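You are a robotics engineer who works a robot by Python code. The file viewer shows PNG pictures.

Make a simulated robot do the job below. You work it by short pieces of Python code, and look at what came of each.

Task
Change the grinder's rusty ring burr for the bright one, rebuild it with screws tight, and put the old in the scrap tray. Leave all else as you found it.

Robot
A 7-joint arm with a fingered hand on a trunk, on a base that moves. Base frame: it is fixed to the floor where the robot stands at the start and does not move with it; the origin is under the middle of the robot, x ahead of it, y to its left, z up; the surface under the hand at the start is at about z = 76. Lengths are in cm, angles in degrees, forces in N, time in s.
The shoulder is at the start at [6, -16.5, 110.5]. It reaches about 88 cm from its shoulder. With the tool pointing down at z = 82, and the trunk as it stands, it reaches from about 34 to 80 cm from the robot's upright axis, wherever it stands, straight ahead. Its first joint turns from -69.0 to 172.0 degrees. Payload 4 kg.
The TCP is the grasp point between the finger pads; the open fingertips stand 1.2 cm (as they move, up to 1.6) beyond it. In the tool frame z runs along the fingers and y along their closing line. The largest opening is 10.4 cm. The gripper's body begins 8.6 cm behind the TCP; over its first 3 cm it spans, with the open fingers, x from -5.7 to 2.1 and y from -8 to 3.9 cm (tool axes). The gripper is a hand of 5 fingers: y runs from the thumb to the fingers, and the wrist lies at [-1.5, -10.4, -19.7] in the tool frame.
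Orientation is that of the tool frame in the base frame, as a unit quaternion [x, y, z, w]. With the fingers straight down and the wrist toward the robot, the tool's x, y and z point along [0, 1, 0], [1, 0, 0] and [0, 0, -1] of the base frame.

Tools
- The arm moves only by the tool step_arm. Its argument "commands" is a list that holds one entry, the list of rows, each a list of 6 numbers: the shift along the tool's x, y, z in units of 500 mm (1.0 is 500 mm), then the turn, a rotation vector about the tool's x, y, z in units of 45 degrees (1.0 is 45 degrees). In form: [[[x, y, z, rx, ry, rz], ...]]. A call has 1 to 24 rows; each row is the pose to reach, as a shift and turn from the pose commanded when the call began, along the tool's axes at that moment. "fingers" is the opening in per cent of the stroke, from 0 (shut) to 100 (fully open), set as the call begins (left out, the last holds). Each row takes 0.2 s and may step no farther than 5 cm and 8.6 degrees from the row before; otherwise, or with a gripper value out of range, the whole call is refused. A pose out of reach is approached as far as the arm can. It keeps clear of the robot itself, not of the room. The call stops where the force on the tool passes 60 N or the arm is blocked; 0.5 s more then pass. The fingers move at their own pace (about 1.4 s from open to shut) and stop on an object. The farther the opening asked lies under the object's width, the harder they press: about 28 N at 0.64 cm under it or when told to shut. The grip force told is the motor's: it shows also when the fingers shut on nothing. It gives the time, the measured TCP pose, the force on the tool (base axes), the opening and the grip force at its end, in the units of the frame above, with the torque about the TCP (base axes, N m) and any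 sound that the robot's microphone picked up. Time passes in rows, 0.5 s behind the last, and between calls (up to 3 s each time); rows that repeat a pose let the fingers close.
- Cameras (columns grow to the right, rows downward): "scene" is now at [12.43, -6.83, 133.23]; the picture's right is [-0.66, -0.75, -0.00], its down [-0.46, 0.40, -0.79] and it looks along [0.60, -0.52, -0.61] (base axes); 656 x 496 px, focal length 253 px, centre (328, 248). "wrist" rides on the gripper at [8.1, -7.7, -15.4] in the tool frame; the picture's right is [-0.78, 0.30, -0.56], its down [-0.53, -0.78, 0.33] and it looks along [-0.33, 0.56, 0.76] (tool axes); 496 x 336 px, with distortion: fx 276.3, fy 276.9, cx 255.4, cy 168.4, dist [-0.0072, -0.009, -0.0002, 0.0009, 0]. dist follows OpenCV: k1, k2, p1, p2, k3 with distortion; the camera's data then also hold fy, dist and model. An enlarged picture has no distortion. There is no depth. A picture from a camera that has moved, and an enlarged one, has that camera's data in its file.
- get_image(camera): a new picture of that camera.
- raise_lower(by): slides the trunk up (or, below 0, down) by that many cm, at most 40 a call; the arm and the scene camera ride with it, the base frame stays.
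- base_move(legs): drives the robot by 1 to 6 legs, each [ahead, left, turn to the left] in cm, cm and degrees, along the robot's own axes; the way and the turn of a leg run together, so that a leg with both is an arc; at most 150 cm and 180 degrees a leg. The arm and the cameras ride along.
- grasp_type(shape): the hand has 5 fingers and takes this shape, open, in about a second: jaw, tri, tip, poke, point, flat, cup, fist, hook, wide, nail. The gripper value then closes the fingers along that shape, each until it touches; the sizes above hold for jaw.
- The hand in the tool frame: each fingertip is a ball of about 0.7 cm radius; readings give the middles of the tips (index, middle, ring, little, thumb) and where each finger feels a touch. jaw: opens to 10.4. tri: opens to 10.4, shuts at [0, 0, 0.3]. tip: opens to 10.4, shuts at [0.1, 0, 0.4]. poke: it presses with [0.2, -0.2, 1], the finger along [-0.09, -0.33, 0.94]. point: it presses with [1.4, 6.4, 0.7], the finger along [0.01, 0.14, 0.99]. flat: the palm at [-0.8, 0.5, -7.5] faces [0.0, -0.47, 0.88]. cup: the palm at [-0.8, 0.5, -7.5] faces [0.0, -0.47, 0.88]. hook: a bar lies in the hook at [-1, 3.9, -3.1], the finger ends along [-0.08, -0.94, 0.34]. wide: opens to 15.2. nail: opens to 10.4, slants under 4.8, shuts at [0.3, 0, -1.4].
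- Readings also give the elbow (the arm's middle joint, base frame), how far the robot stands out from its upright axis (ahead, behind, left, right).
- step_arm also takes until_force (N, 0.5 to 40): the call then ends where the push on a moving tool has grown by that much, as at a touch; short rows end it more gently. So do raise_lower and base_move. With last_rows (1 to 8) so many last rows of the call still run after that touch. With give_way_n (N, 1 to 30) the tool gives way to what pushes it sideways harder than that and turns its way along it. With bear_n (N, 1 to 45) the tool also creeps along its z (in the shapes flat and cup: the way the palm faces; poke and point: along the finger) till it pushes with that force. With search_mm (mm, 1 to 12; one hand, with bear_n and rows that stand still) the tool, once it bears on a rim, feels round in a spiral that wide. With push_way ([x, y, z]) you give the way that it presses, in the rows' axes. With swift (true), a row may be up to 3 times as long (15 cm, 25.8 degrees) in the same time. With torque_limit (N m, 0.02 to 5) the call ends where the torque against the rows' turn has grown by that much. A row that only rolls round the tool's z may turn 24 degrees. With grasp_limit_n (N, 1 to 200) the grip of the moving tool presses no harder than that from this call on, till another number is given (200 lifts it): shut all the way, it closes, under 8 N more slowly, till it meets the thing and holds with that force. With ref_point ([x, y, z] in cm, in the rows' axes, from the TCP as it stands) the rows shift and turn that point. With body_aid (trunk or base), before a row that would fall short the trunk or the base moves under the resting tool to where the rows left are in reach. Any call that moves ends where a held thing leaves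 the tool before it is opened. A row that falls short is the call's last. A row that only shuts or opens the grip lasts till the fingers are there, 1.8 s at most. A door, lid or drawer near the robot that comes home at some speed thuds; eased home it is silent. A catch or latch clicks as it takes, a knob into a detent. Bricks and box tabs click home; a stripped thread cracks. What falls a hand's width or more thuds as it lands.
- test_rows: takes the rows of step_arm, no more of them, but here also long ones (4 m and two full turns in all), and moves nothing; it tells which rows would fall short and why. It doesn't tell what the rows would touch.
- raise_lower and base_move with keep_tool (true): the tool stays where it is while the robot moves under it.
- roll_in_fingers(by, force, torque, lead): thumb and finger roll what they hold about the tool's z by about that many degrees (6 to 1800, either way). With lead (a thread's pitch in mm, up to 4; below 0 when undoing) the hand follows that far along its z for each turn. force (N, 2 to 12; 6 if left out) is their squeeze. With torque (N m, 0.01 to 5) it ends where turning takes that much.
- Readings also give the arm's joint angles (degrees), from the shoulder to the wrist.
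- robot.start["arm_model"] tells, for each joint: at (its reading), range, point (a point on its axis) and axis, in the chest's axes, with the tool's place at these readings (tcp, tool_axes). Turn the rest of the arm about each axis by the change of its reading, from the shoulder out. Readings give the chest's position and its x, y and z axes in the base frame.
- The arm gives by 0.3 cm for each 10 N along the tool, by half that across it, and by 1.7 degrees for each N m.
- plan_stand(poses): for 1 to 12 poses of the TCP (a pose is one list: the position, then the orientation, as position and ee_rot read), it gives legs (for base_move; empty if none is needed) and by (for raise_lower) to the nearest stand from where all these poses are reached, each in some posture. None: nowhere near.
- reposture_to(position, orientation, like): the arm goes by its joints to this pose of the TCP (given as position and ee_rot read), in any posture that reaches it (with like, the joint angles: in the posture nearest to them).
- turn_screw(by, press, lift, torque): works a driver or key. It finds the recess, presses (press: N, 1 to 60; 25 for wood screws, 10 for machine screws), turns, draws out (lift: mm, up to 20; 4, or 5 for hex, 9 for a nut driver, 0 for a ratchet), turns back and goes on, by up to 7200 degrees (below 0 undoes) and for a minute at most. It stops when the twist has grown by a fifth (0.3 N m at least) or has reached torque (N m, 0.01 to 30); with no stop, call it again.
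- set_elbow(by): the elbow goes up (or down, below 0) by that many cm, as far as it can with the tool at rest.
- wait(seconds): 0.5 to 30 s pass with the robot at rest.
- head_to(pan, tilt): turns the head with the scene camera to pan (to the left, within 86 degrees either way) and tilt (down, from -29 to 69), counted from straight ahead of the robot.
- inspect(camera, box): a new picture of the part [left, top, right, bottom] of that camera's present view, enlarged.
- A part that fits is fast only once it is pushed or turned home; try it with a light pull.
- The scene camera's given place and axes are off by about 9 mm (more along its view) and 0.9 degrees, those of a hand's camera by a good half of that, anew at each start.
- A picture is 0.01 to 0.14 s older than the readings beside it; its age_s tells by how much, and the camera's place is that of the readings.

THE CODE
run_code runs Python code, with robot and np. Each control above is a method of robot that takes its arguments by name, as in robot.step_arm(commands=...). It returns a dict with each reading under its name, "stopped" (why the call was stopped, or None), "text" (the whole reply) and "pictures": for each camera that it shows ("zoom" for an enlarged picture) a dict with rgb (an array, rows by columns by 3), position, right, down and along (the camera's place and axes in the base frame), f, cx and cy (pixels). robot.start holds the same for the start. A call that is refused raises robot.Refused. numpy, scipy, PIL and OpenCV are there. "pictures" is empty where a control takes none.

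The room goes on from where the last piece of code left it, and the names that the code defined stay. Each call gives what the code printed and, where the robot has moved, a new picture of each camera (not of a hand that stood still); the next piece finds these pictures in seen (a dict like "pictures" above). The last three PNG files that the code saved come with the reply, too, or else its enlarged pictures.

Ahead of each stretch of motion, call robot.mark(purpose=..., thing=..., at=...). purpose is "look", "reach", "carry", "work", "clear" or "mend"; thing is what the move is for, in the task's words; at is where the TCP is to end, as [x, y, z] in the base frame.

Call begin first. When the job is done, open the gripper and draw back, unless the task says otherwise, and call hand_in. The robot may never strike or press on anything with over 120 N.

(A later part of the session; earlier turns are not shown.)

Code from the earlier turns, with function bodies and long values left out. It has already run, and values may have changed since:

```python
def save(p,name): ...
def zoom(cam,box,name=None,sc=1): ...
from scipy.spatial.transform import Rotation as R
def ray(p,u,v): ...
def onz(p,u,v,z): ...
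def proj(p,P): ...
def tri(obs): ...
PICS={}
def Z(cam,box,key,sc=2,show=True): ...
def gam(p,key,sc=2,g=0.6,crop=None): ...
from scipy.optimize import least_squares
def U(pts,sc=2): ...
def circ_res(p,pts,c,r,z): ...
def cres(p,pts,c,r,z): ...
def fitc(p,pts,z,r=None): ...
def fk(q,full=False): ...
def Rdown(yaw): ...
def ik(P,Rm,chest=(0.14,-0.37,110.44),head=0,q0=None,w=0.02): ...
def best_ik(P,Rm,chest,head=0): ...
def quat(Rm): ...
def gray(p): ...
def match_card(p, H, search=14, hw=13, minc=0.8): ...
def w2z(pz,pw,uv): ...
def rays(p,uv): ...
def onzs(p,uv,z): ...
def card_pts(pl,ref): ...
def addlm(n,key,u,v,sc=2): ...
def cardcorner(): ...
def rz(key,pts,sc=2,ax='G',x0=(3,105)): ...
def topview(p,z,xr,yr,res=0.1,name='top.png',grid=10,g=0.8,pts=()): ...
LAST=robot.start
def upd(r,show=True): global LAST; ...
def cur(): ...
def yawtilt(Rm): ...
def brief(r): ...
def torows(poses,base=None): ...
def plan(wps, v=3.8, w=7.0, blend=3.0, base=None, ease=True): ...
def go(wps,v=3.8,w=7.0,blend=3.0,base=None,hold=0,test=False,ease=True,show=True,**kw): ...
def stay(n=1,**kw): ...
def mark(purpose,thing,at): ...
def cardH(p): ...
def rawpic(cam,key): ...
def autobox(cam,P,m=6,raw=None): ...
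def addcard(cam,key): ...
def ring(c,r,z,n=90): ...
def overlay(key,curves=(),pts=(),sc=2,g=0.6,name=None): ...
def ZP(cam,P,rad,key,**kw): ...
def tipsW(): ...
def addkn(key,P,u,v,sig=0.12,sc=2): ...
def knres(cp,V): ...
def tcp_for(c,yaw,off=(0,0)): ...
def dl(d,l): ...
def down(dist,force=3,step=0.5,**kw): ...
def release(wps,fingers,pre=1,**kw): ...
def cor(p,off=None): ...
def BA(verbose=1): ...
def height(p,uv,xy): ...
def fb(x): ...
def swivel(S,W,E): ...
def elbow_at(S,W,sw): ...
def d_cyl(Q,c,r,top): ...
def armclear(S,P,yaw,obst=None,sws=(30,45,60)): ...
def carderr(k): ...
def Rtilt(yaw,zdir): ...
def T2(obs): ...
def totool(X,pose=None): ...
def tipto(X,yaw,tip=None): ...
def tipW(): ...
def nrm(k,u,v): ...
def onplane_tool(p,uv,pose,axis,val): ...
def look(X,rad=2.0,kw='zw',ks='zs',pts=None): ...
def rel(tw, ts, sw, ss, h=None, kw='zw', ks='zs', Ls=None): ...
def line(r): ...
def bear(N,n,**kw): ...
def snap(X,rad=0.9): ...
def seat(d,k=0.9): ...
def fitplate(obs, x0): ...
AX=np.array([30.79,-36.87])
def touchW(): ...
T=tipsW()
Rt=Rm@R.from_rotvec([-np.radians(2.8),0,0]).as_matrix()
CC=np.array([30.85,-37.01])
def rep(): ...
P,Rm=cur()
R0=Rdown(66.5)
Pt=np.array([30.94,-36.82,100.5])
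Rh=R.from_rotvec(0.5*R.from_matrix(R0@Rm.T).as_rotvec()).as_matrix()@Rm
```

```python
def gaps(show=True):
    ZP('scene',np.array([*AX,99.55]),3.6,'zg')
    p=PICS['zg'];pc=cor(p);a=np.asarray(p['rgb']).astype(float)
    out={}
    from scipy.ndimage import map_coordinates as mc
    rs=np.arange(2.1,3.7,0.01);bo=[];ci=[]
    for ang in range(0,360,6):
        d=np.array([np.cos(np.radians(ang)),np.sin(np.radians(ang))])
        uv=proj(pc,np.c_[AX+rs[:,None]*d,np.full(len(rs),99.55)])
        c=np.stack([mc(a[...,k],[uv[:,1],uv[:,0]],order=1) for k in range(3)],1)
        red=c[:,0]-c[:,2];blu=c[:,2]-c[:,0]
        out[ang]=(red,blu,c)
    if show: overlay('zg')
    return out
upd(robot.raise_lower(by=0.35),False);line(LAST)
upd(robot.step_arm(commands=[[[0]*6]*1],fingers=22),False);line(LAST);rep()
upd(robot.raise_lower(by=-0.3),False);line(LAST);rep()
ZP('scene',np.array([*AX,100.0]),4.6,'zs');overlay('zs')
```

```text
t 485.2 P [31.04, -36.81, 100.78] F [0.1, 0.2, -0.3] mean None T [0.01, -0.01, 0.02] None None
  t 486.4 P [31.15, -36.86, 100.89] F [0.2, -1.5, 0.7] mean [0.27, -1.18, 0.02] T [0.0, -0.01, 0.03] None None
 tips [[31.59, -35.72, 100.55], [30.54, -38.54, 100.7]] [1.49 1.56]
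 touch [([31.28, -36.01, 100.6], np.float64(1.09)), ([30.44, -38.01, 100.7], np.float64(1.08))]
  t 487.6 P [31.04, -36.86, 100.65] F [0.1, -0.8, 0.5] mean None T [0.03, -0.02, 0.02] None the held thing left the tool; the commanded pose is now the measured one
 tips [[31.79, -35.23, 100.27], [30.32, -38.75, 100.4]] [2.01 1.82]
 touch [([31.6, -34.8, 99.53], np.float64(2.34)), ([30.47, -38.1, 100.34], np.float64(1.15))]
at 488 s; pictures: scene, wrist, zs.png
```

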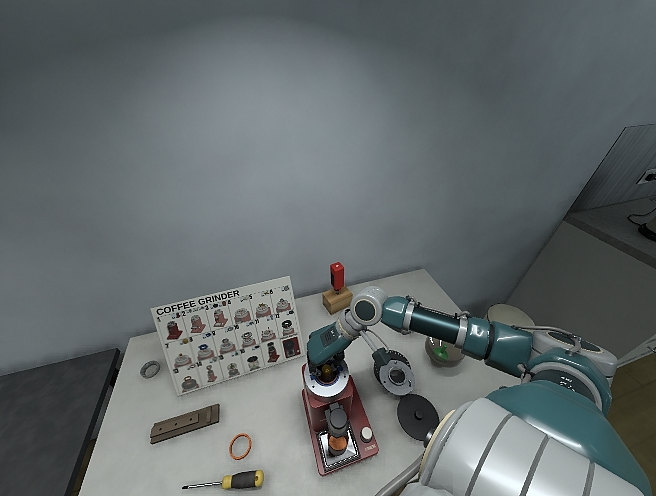

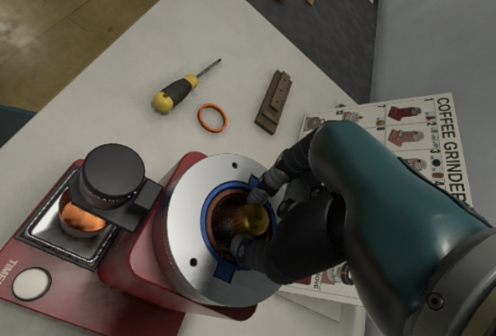

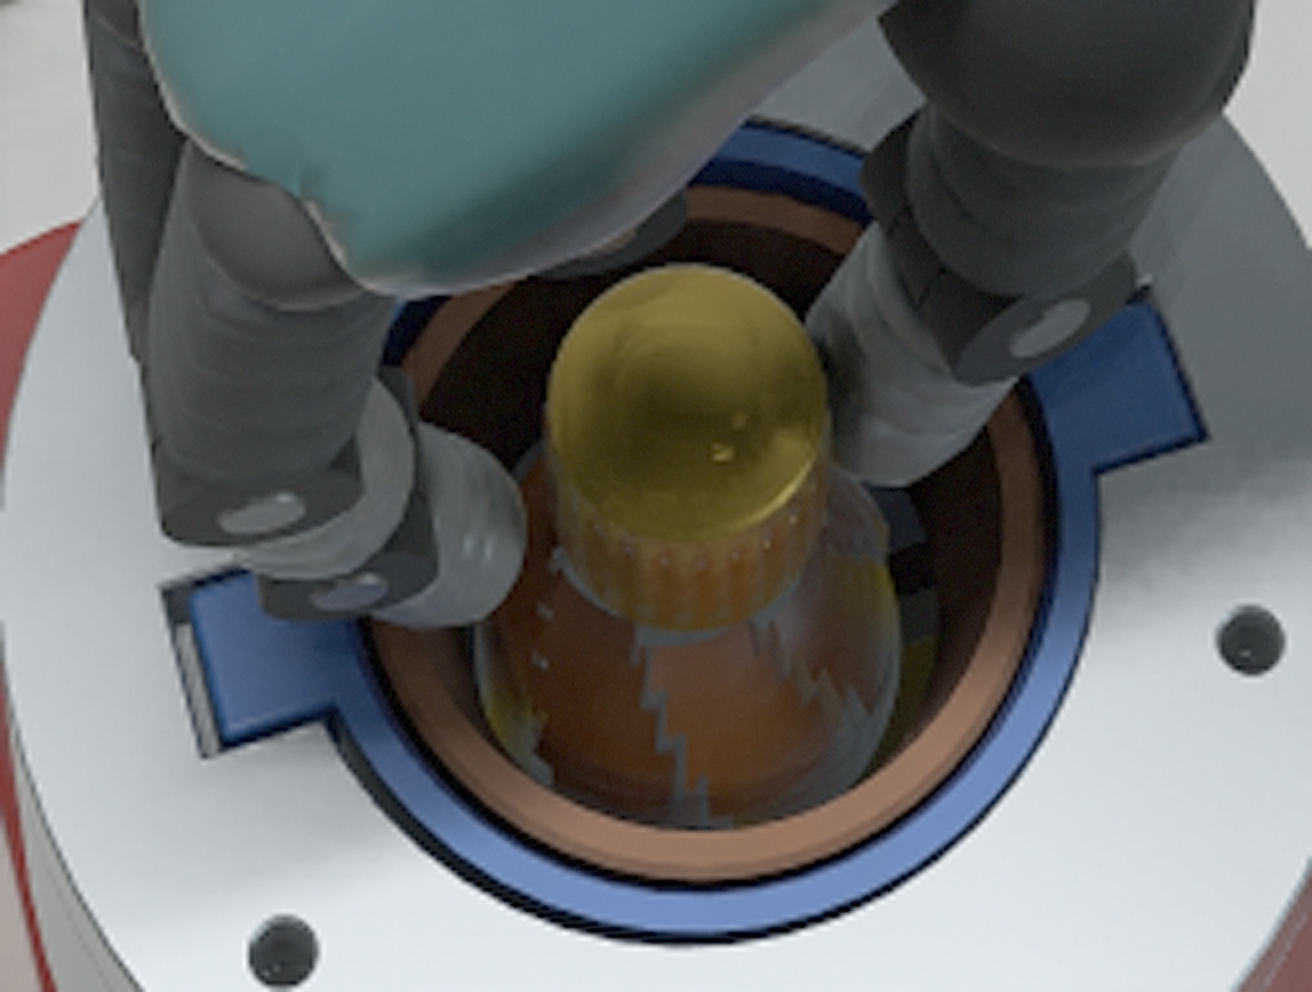

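```python
from scipy.ndimage import map_coordinates as mc, gaussian_filter1d as gf
def edgefit(key,c0,r0,z,sign,win=0.14,angs=range(0,360,4),chan=None,minstep=1.0):
    p=PICS[key];pc=cor(p);a=np.asarray(p['rgb']).astype(float)
    a=a.mean(2) if chan is None else chan(a)
    c=np.array(c0,float);r=r0
    for it in range(3):
        rs=np.arange(r-win,r+win,0.005);Q=[];W=[]
        for ang in angs:
            d=np.array([np.cos(np.radians(ang)),np.sin(np.radians(ang))])
            uv=proj(pc,np.c_[c+rs[:,None]*d,np.full(len(rs),z)])
            g=sign*np.gradient(gf(mc(a,[uv[:,1],uv[:,0]],order=1),2.5));i=np.argmax(g)
            if 2<i<len(rs)-3 and g[i]>minstep*0.25: Q.append(c+rs[i]*d);W.append(min(g[i],2))
        Q=np.array(Q);s=least_squares(lambda x:np.linalg.norm(Q-x[:2],axis=1)-x[2],[*c,r],loss='cauchy',f_scale=0.012)
        c,r=s.x[:2],s.x[2]
    return s.x,len(Q),np.median(abs(s.fun))
def seatstate():
    ZP('scene',np.array([*AX,99.55]),3.7,'zg')
    b=edgefit('zg',CC,2.43,99.55,+1,chan=lambda a:a[...,0])
    c=edgefit('zg',CC,3.21,99.55,-1,chan=lambda a:a[...,2],win=0.1)
    d=b[0][:2]-c[0][:2];ey=np.array([0.399,0.917]);ex=np.array([-0.917,0.399])
    print('burr',b[0],b[1:],'carrier',c[0],c[1:],'offset y,x',round(d@ey,3),round(d@ex,3))
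    overlay('zg',curves=[ring(b[0][:2],b[0][2],99.55),ring(c[0][:2],c[0][2],99.55)])
    return b[0][:2],c[0][:2]
bc,cc=seatstate()
```

```text
burr [ 30.73 -36.95   2.44] (83, np.float64(0.004875702465480636)) carrier [ 30.77 -36.93   3.21] (59, np.float64(0.004083521018912517)) offset y,x -0.026 0.032
at 488 s; pictures: zg.png
```

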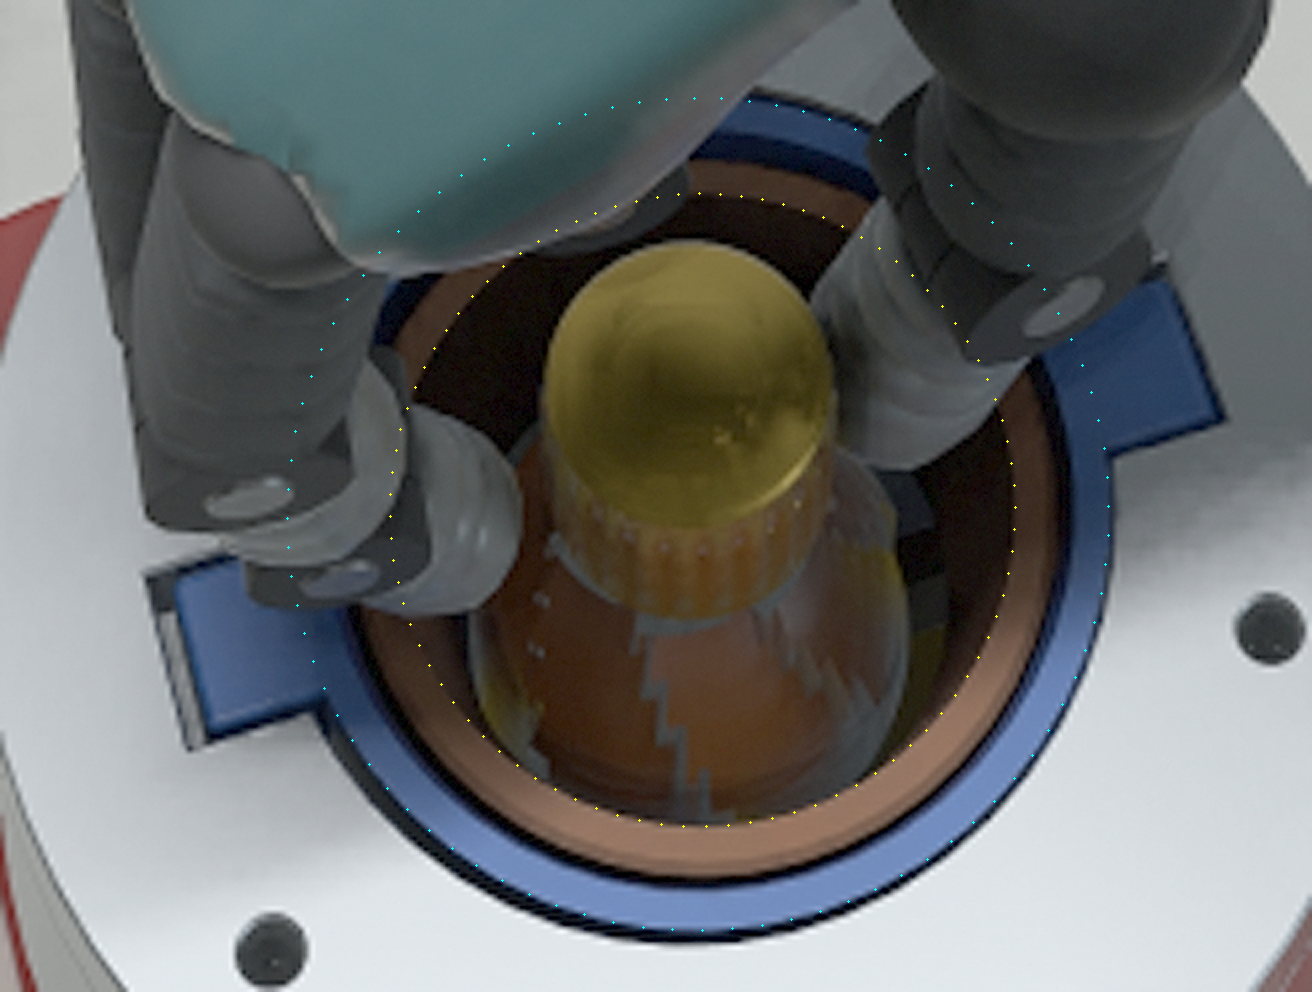

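```python
upd(robot.raise_lower(by=0.42),False);line(LAST)
upd(robot.step_arm(commands=[[[0]*6]*4],fingers=34));rep()
upd(robot.raise_lower(by=-0.75,until_force=9));rep()
bc,cc=seatstate()
ZP('wrist',np.array([*AX,100.0]),4.6,'zw');overlay('zw')
```

```text
t 488.3 P [30.98, -36.8, 101.1] F [-1.0, -1.2, 0.2] mean None T [0.04, 0.06, 0.04] None None
t 489.7 P [30.99, -36.77, 101.13] yaw/tilt (np.float64(66.23), array([0.14, 0.09])) F [0.7, -0.4, 0.0] T [0.01, 0.0, 0.01] w 3.4 ff 0.0 stop None
   tips [[0.02, 2.51, 0.44], [-0.91, -0.35, -4.65], [-2.5, -0.64, -5.48], [-3.69, -0.75, -6.2], [0.1, -2.62, 0.32]] q [-18.5, 61.0, -0.6, 115.7, 84.7, -59.1, -52.8] elb [-1.79, -57.37, 125.27] chest [-4.55, -11.48, 141.24]
    {'mean force': [0.15, -0.43, 0.02], "joints allow a turn about the tool's z of": [170.0, -170.0]}
 tips [[31.98, -34.46, 100.7], [29.84, -39.13, 100.8]] [2.79 2.34]
 touch []
t 491.2 P [31.12, -36.68, 100.76] yaw/tilt (np.float64(66.23), array([0.14, 0.09])) F [-0.2, 0.0, 1.9] T [-0.02, 0.04, 0.01] w 3.54 ff 0.0 stop the force on the tool changed by as much as was asked; the commanded pose is now the measured one
   tips [[0.0, 2.45, 0.37], [-0.91, -0.35, -4.65], [-2.5, -0.64, -5.48], [-3.69, -0.75, -6.2], [-0.05, -2.54, 0.29]] q [-18.3, 61.4, -0.4, 116.0, 84.9, -59.4, -52.3] elb [-1.81, -57.1, 124.4] chest [-4.49, -11.53, 140.54]
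    {'touch': [[0.28, 2.67, 1.07], None, None, None, [0.42, -2.9, 1.26]]}
 tips [[32.11, -34.44, 100.4], [30.14, -39.02, 100.46]] [2.86 2.13]
 touch [([31.94, -34.12, 99.7], np.float64(3.09)), ([29.57, -39.16, 99.49], np.float64(2.5))]
burr [ 30.8  -36.86   2.44] (88, np.float64(0.004967937696361169)) carrier [ 30.82 -36.88   3.22] (69, np.float64(0.0037655162926761854)) offset y,x 0.011 0.03
at 492 s; pictures: scene, wrist, zg.png, zw.png
```

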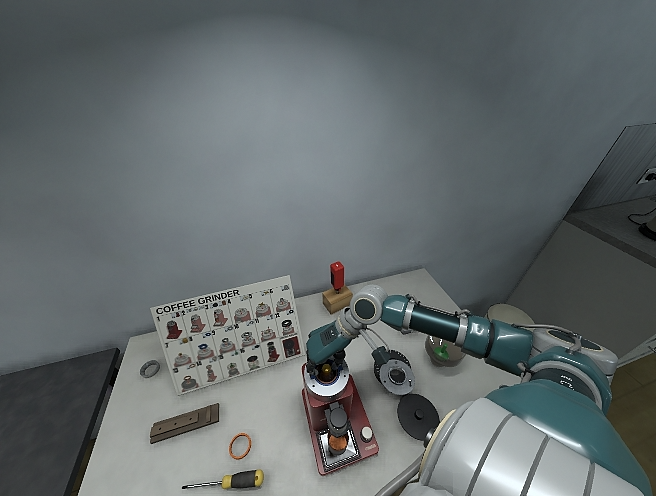

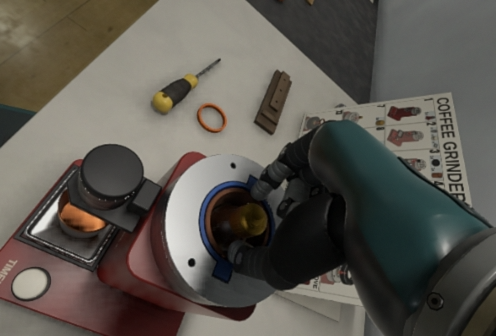

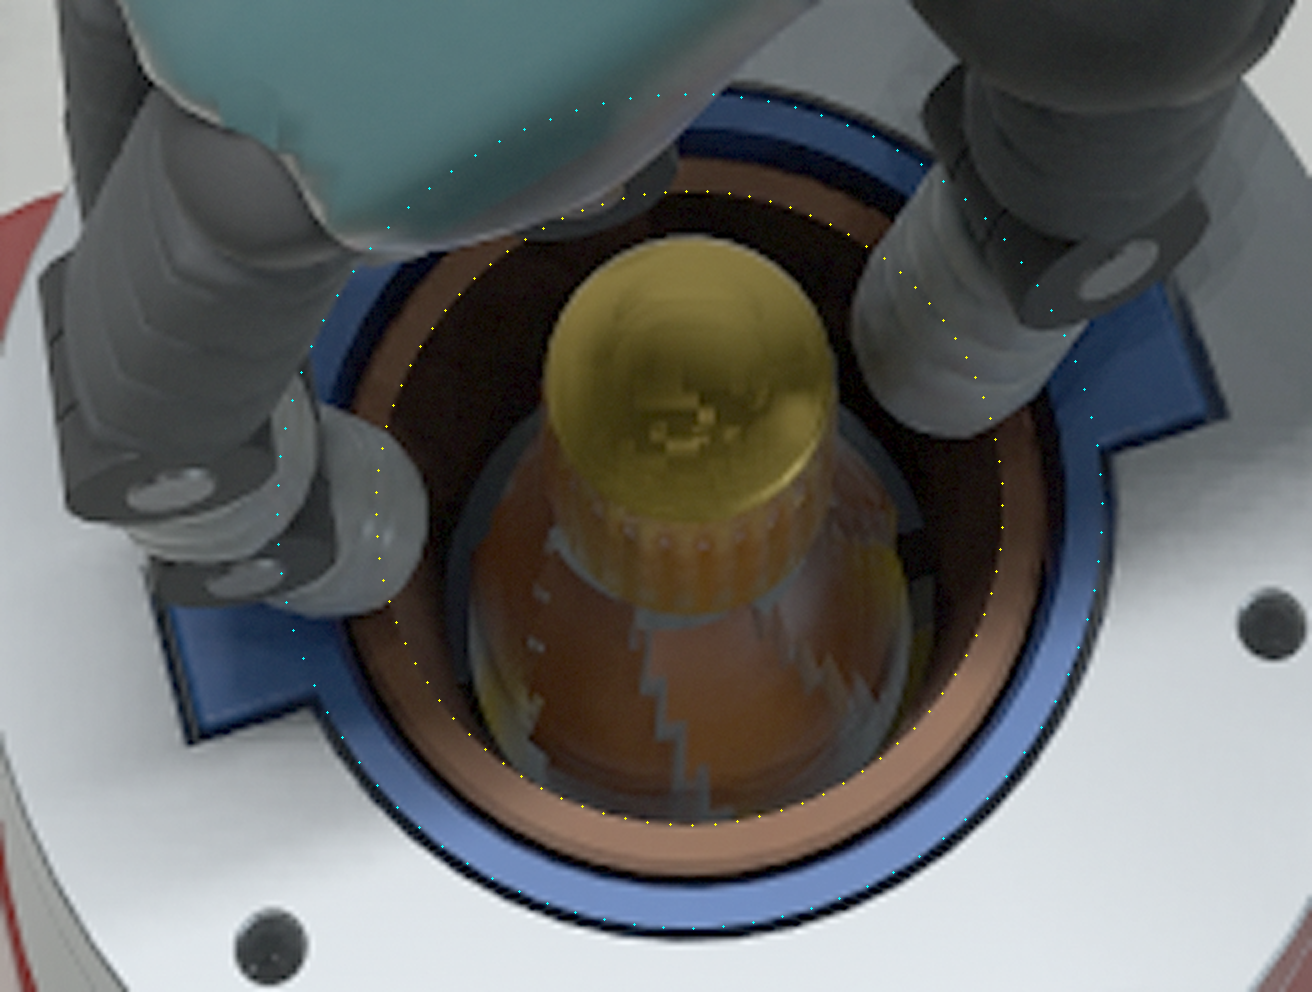

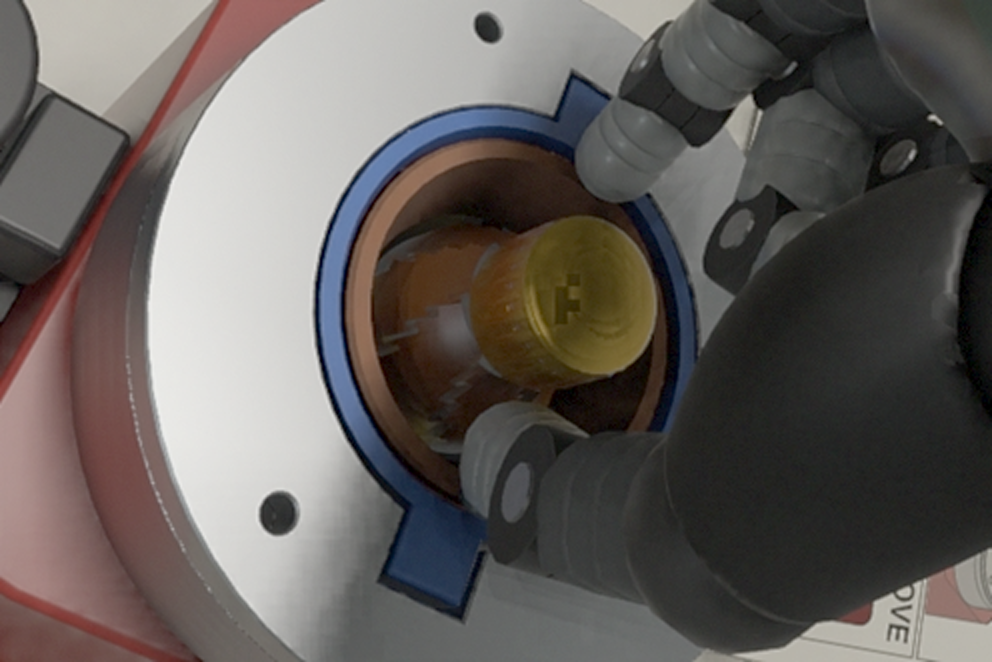

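```python
upd(robot.raise_lower(by=-0.35),False);line(LAST);CC=np.array([30.85,-36.88]);rep()
upd(robot.step_arm(commands=[[[0]*6]*4],fingers=37.2,grasp_limit_n=5));rep()
bc,cc=seatstate()
ZP('wrist',np.array([*AX,100.0]),4.6,'zw');overlay('zw')
```

```text
t 492.5 P [31.16, -36.67, 100.73] F [-0.6, -1.0, 7.9] mean None T [-0.09, 0.08, 0.01] None None
 tips [[32.15, -34.43, 100.36], [30.22, -38.92, 100.46]] [2.77 2.14]
 touch [([32.15, -34.11, 99.66], np.float64(3.06)), ([29.59, -39.19, 99.56], np.float64(2.63))]
t 494.9 P [31.26, -36.6, 100.83] yaw/tilt (np.float64(66.23), array([0.16, 0.2 ])) F [0.2, 0.9, 1.7] T [0.03, 0.0, 0.0] w 4.11 ff 0.1 stop None
   tips [[0.02, 2.96, 0.31], [-0.91, -0.35, -4.65], [-2.5, -0.64, -5.48], [-3.69, -0.75, -6.2], [0.07, -2.65, 0.21]] q [-18.2, 61.5, -0.1, 116.2, 85.3, -59.6, -52.2] elb [-1.83, -57.56, 124.26] chest [-4.49, -11.63, 140.4]
    {'mean force': [-0.56, -1.02, 1.23], 'touch': [[0.19, 3.17, 1.22], None, None, None, None], "joints allow a turn about the tool's z of": [170.0, -170.0]}
 tips [[32.44, -33.88, 100.53], [30.13, -39.0, 100.61]] [3.39 2.24]
 touch [([32.37, -33.62, 99.62], np.float64(3.6))]
burr [ 30.84 -36.8    2.44] (87, np.float64(0.0047853891852662755)) carrier [ 30.86 -36.82   3.21] (75, np.float64(0.004787396866205995)) offset y,x 0.011 0.027
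at 495 s; pictures: scene, wrist, zg.png, zw.png
```

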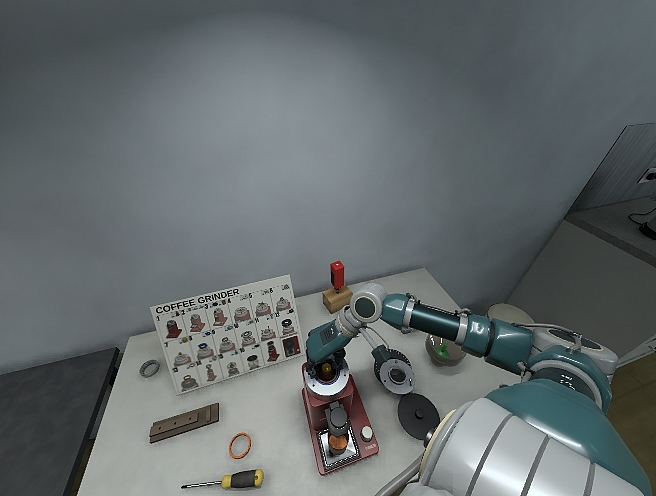

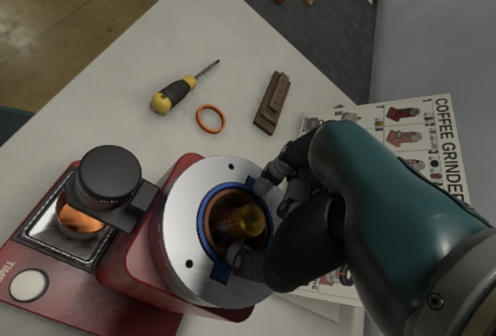

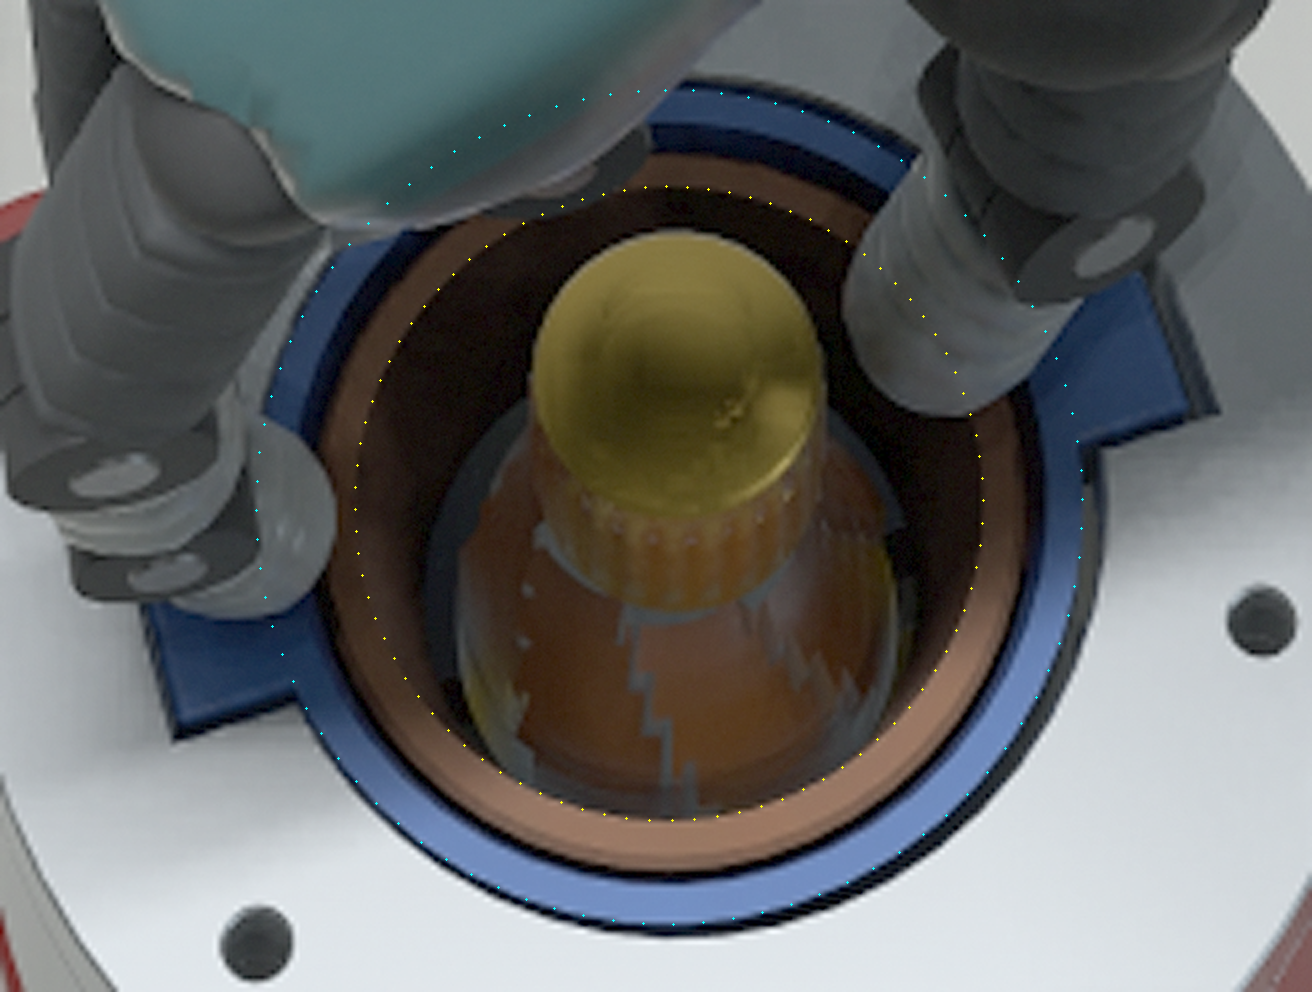

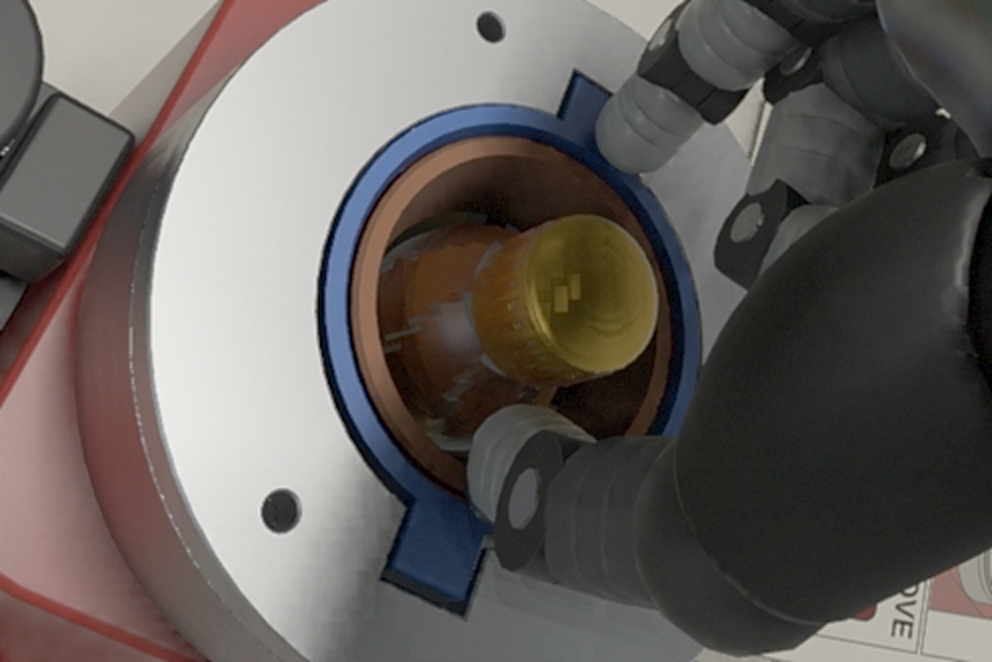

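```python
ey=np.array([0.399,0.917,0]);ex=np.array([-0.917,0.399,0])
P,Rm=cur()
D=-0.42*ey+0.18*ex
upd(robot.step_arm(commands=[torows([(P+[0,0,0.45]+D*0.3,Rm),(P+[0,0,0.55]+D,Rm),(P+[0,0,0.5]+D,Rm),(P+[0,0,0.5]+D,Rm)])],fingers=43));rep()
bc,cc=seatstate()
ZP('wrist',np.array([*AX,100.0]),4.6,'zw');overlay('zw')
def ballc(key,pts,z,r=0.7):
    # middle of a fingertip ball from points on its outline, at a known height
    o,d=rays(cor(PICS[key]),U(pts));d=d/np.linalg.norm(d,axis=1)[:,None]
    x0=onzs(cor(PICS[key]),U(pts),z).mean(0)[:2]
    def f(x):
        q=np.r_[x,z]-o;return np.linalg.norm(np.cross(d,q),axis=1)-r
    best=min((least_squares(f,x0+dd) for dd in ([.4,0],[-.4,0],[0,.4],[0,-.4])),key=lambda s:s.cost)
    return best.x,np.abs(best.fun).max()
```

```text
t 495.9 P [30.77, -37.05, 100.76] yaw/tilt (np.float64(66.23), array([0.14, 0.09])) F [0.7, 0.0, 0.3] T [0.03, -0.02, -0.01] w 4.6 ff 0.0 stop None
   tips [[0.0, 2.86, 0.34], [-0.91, -0.35, -4.65], [-2.5, -0.64, -5.48], [-3.69, -0.75, -6.2], [0.01, -3.0, 0.3]] q [-20.2, 61.9, 1.5, 116.5, 85.8, -59.3, -52.7] elb [-2.04, -57.49, 124.69] chest [-4.46, -11.65, 140.39]
    {"joints allow a turn about the tool's z of": [170.0, -170.0]}
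 tips [[31.92, -34.43, 100.43], [29.55, -39.79, 100.45]] [2.67 3.19]
 touch []
burr [ 30.84 -36.8    2.44] (85, np.float64(0.004979533031839178)) carrier [ 30.86 -36.82   3.21] (67, np.float64(0.004842582912013338)) offset y,x 0.012 0.027
at 496 s; pictures: scene, wrist, zg.png, zw.png
```

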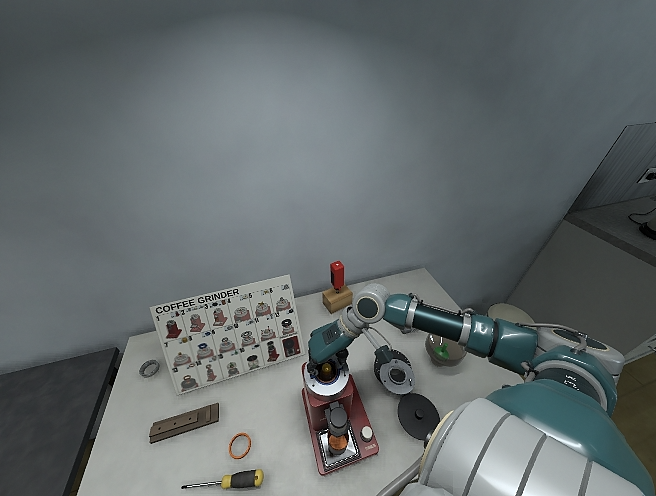

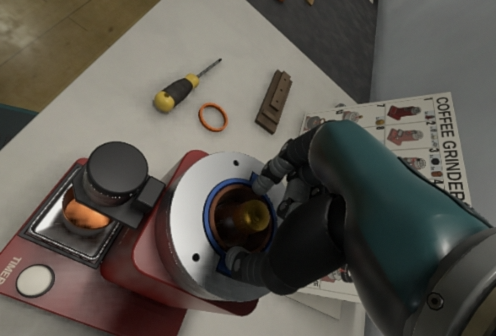

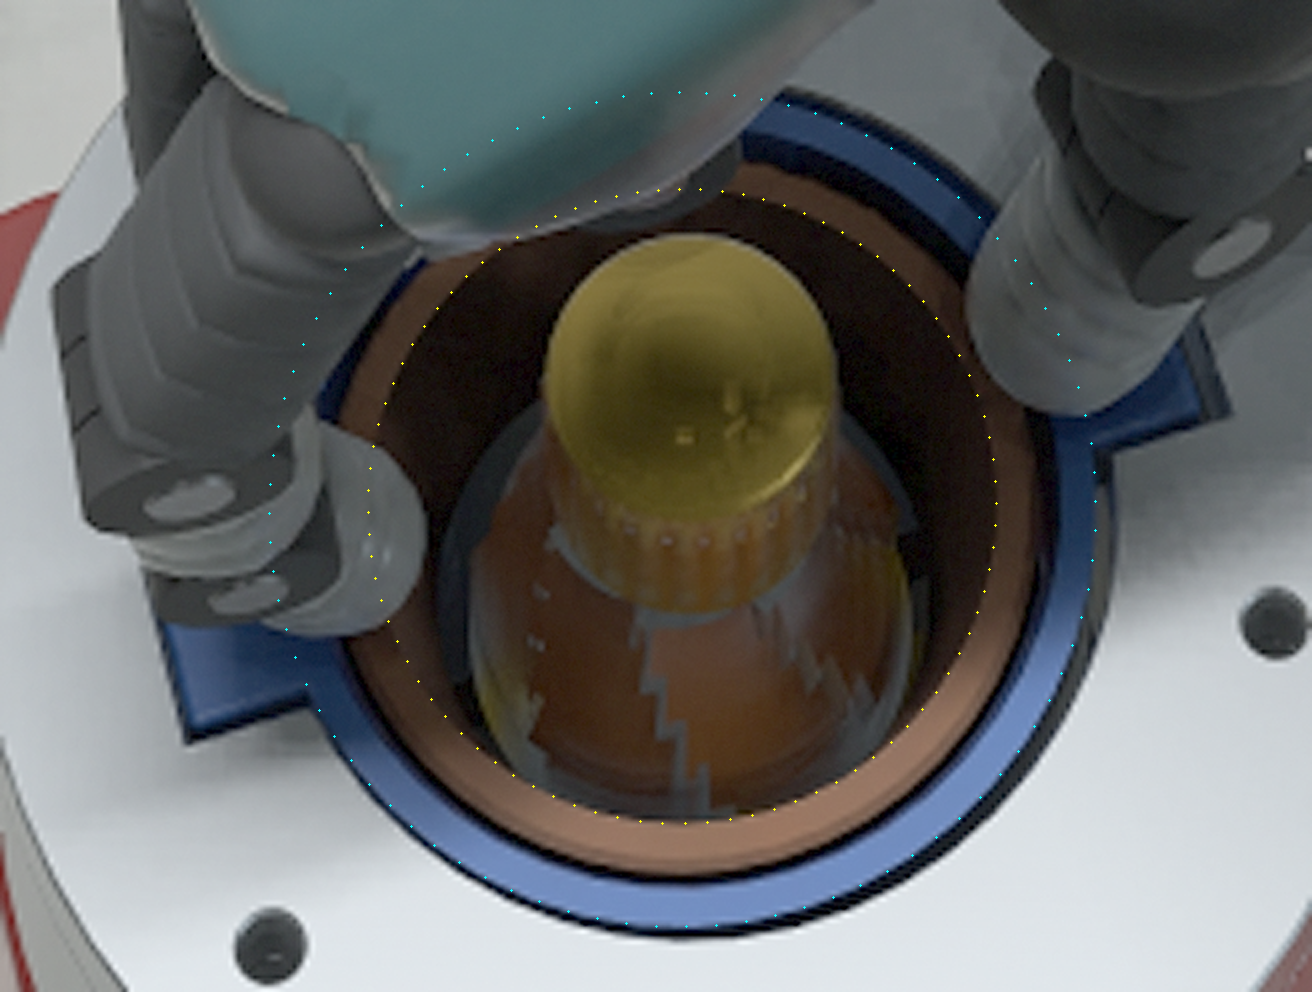

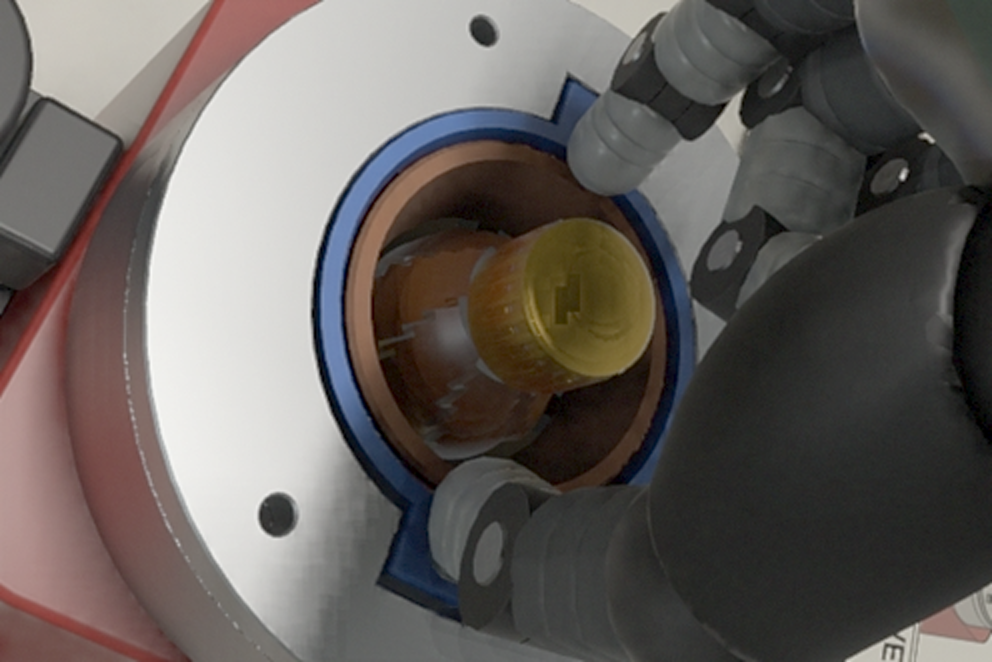

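```python
for nm,pts in (('index',[(426,530),(415,480),(385,447),(412,590),(375,624),(335,636)]),('thumb',[(967,305),(975,355),(1010,398),(1065,415),(1110,402)])):
    c,e=ballc('zg',pts,100.45);print(nm,c,round(e,3),'y',round((c-bc)@ey[:2],3),'x',round((c-bc)@ex[:2],3))
# the earlier landing (index nail on the carrier's edge, thumb nail on the rim), same crop
for nm,pts in (('index',[(428,515),(417,470),(388,432),(412,578),(380,608),(345,617)]),('thumb',[(853,330),(862,378),(897,422),(955,438),(1000,426)])):
    c,e=ballc('zg',pts,100.42);b0=np.array([30.8,-36.86]);print('ref',nm,c,round(e,3),'y',round((c-b0)@ey[:2],3),'x',round((c-b0)@ex[:2],3))
b=edgefit('zw',bc,2.43,99.55,+1,chan=lambda a:a[...,0],minstep=0.3);print(b, totool(np.r_[b[0][:2],99.55]))
```

```text
index [ 32.04 -34.35] 0.009 y 2.727 x -0.118
thumb [ 29.66 -39.65] 0.019 y -3.086 x -0.055
ref index [ 32.13 -34.44] 0.017 y 2.75 x -0.256
ref thumb [ 30.1  -38.87] 0.03 y -2.125 x -0.166
(array([ 30.82, -36.93,   2.41]), 89, np.float64(0.005523180674372075)) [0.   0.13 1.21]
at 496 s; pictures: none, as the robot has not moved
```

```python
P,Rm=cur()
D=0.25*ey
upd(robot.step_arm(commands=[torows([(P+[0,0,0.15]+D,Rm)]*2)]));rep()
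bc,cc=seatstate()
```

```text
t 496.5 P [30.93, -36.85, 101.03] yaw/tilt (np.float64(66.23), array([0.14, 0.09])) F [0.2, 0.2, 0.2] T [0.02, 0.02, -0.01] w 4.6 ff 0.1 stop None
   tips [[0.0, 2.86, 0.34], [-0.91, -0.35, -4.65], [-2.5, -0.64, -5.48], [-3.69, -0.75, -6.2], [0.01, -3.0, 0.3]] q [-19.6, 62.0, 1.2, 116.9, 85.6, -59.4, -52.0] elb [-1.94, -57.41, 124.71] chest [-4.46, -11.65, 140.4]
    {"joints allow a turn about the tool's z of": [170.0, -170.0]}
 tips [[32.08, -34.23, 100.7], [29.71, -39.59, 100.72]] [2.92 2.94]
 touch []
burr [ 30.84 -36.8    2.44] (87, np.float64(0.004929333648380219)) carrier [ 30.86 -36.82   3.21] (70, np.float64(0.005017577517022476)) offset y,x 0.009 0.028
at 497 s; pictures: scene, wrist, zg.png
```

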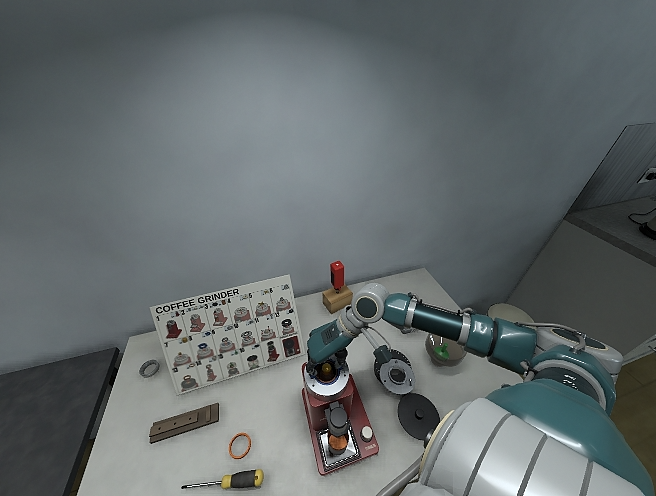

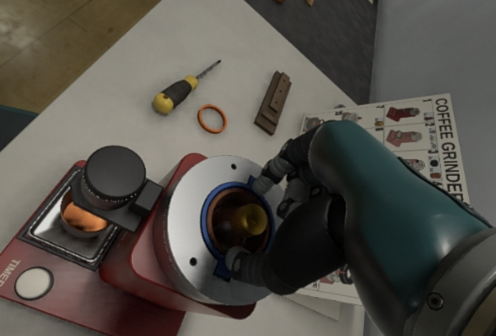

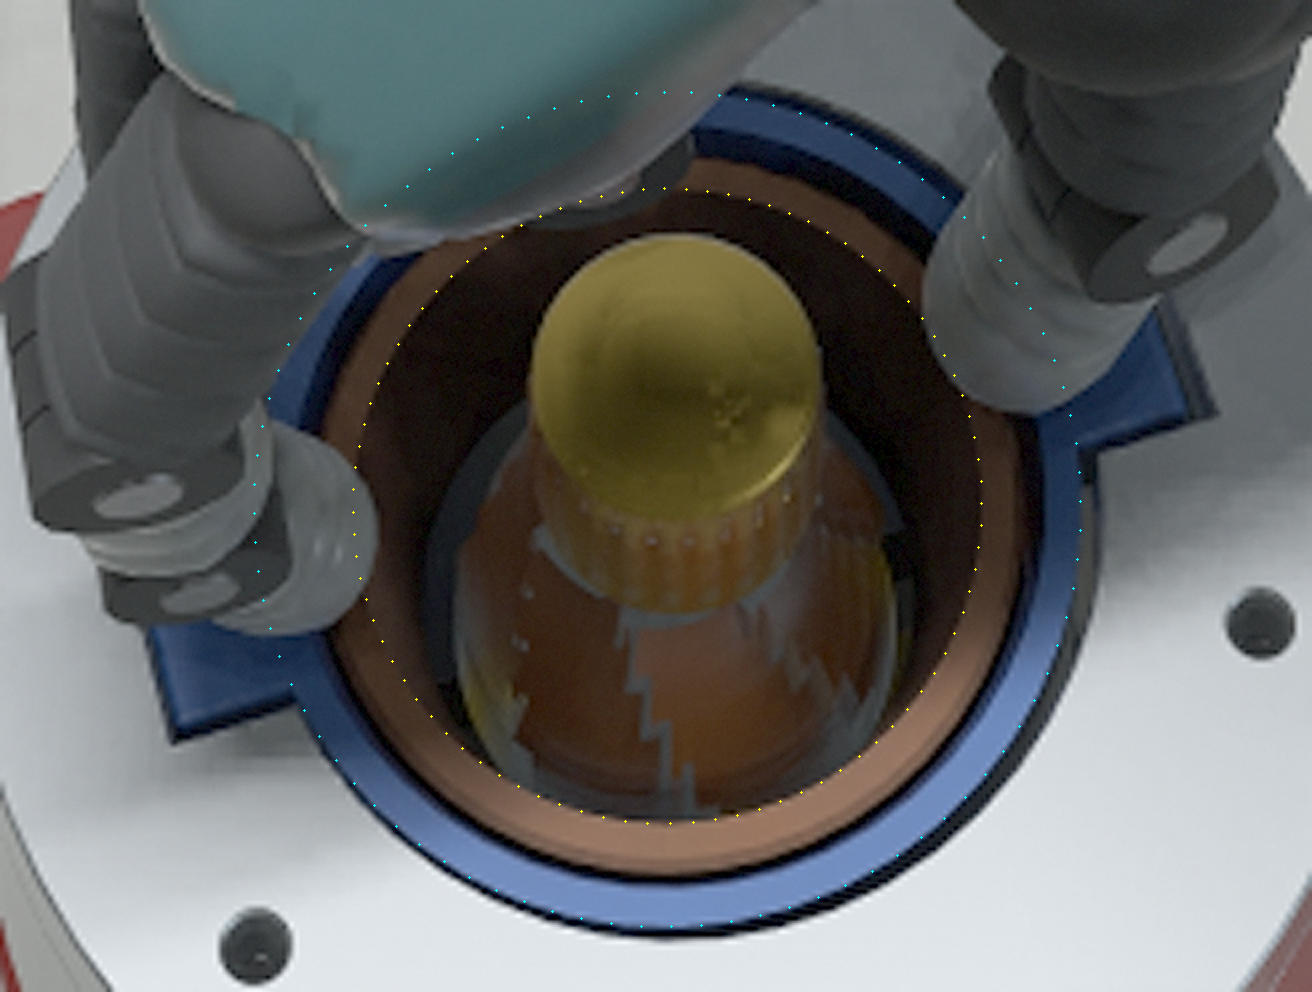

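```python
CC=np.array([30.86,-36.84])
upd(robot.raise_lower(by=-0.85),False);line(LAST);rep()
upd(robot.step_arm(commands=[[[0]*6]*5],fingers=30,grasp_limit_n=4));rep()
bc,cc=seatstate()
```

```text
t 497.4 P [30.93, -36.85, 100.76] F [-1.3, -2.5, 12.5] mean None T [-0.3, 0.2, 0.0] None None
 tips [[31.98, -34.34, 100.39], [29.71, -39.59, 100.44]] [2.74 2.98]
 touch [([29.13, -39.74, 99.68], np.float64(3.38))]
t 500.5 P [30.9, -37.07, 100.79] yaw/tilt (np.float64(66.23), array([ 0.13, -0.5 ])) F [-1.0, -3.0, 12.8] T [-0.28, 0.18, 0.01] w 3.13 ff 0.0 stop None
   tips [[0.03, 2.26, 0.37], [-0.9, -0.36, -4.76], [-2.47, -0.69, -5.57], [-3.59, -0.81, -6.2], [0.05, -2.49, 0.27]] q [-19.3, 62.9, 1.5, 117.5, 85.5, -59.9, -51.0] elb [-1.83, -57.74, 124.35] chest [-4.62, -11.59, 139.4]
    {'mean force': [-1.28, -2.23, 13.19], 'touch': [[0.31, 2.53, 1.18], None, None, None, [0.34, -2.86, 1.29]], "joints allow a turn about the tool's z of": [170.0, -170.0]}
 tips [[31.78, -34.99, 100.4], [29.85, -39.33, 100.54]] [2.07 2.69]
 touch [([31.64, -34.64, 99.59], np.float64(2.33)), ([29.44, -39.56, 99.52], np.float64(3.07))]
burr [ 30.83 -36.85   2.44] (86, np.float64(0.005095853678111162)) carrier [ 30.86 -36.82   3.21] (66, np.float64(0.004623500678148318)) offset y,x -0.041 0.02
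at 500 s; pictures: scene, wrist, zg.png
```

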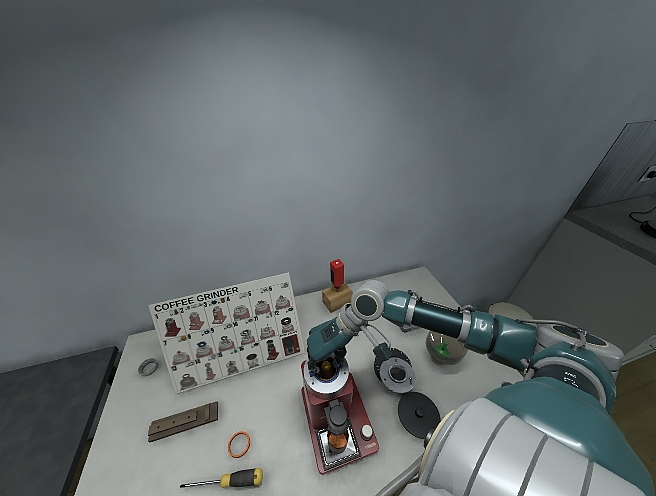

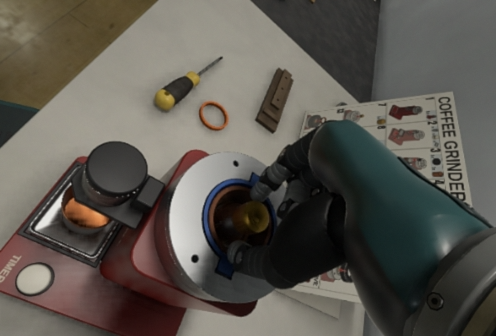

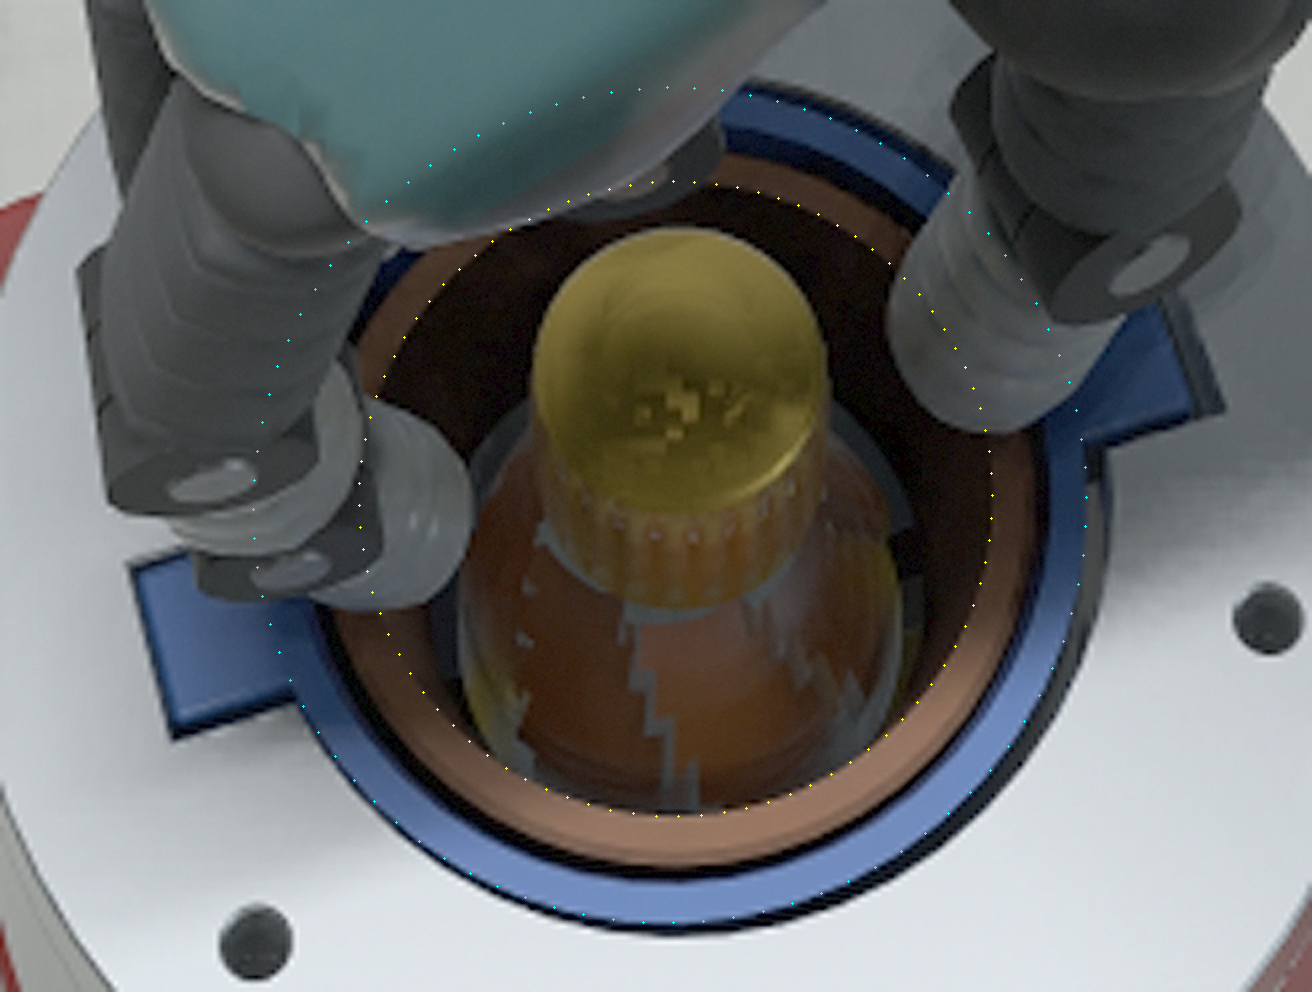

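```python
upd(robot.raise_lower(by=0.85),False);line(LAST)
upd(robot.step_arm(commands=[[[0]*6]*4],fingers=37));rep()
bc,cc=seatstate()
```

```text
t 501.4 P [30.86, -36.84, 100.97] F [0.1, 0.4, 0.7] mean None T [0.03, -0.01, 0.02] None None
t 502.6 P [30.85, -36.86, 100.98] yaw/tilt (np.float64(66.21), array([0.25, 0.06])) F [0.0, -0.1, 0.1] T [-0.01, 0.0, 0.01] w 3.84 ff 0.1 stop None
   tips [[-0.02, 2.63, 0.43], [-0.76, -0.43, -4.77], [-2.47, -0.69, -5.57], [-3.59, -0.81, -6.2], [-0.01, -2.7, 0.27]] q [-19.7, 62.1, 1.2, 116.9, 85.7, -59.4, -52.2] elb [-1.98, -57.72, 124.76] chest [-4.36, -11.59, 140.26]
    {'mean force': [-0.02, 0.02, -0.04], "joints allow a turn about the tool's z of": [170.0, -170.0]}
 tips [[31.93, -34.46, 100.56], [29.77, -39.33, 100.7]] [2.61 2.72]
 touch []
burr [ 30.82 -36.86   2.44] (84, np.float64(0.004793541438834259)) carrier [ 30.86 -36.83   3.21] (72, np.float64(0.005303981017920512)) offset y,x -0.048 0.019
at 503 s; pictures: scene, wrist, zg.png
```

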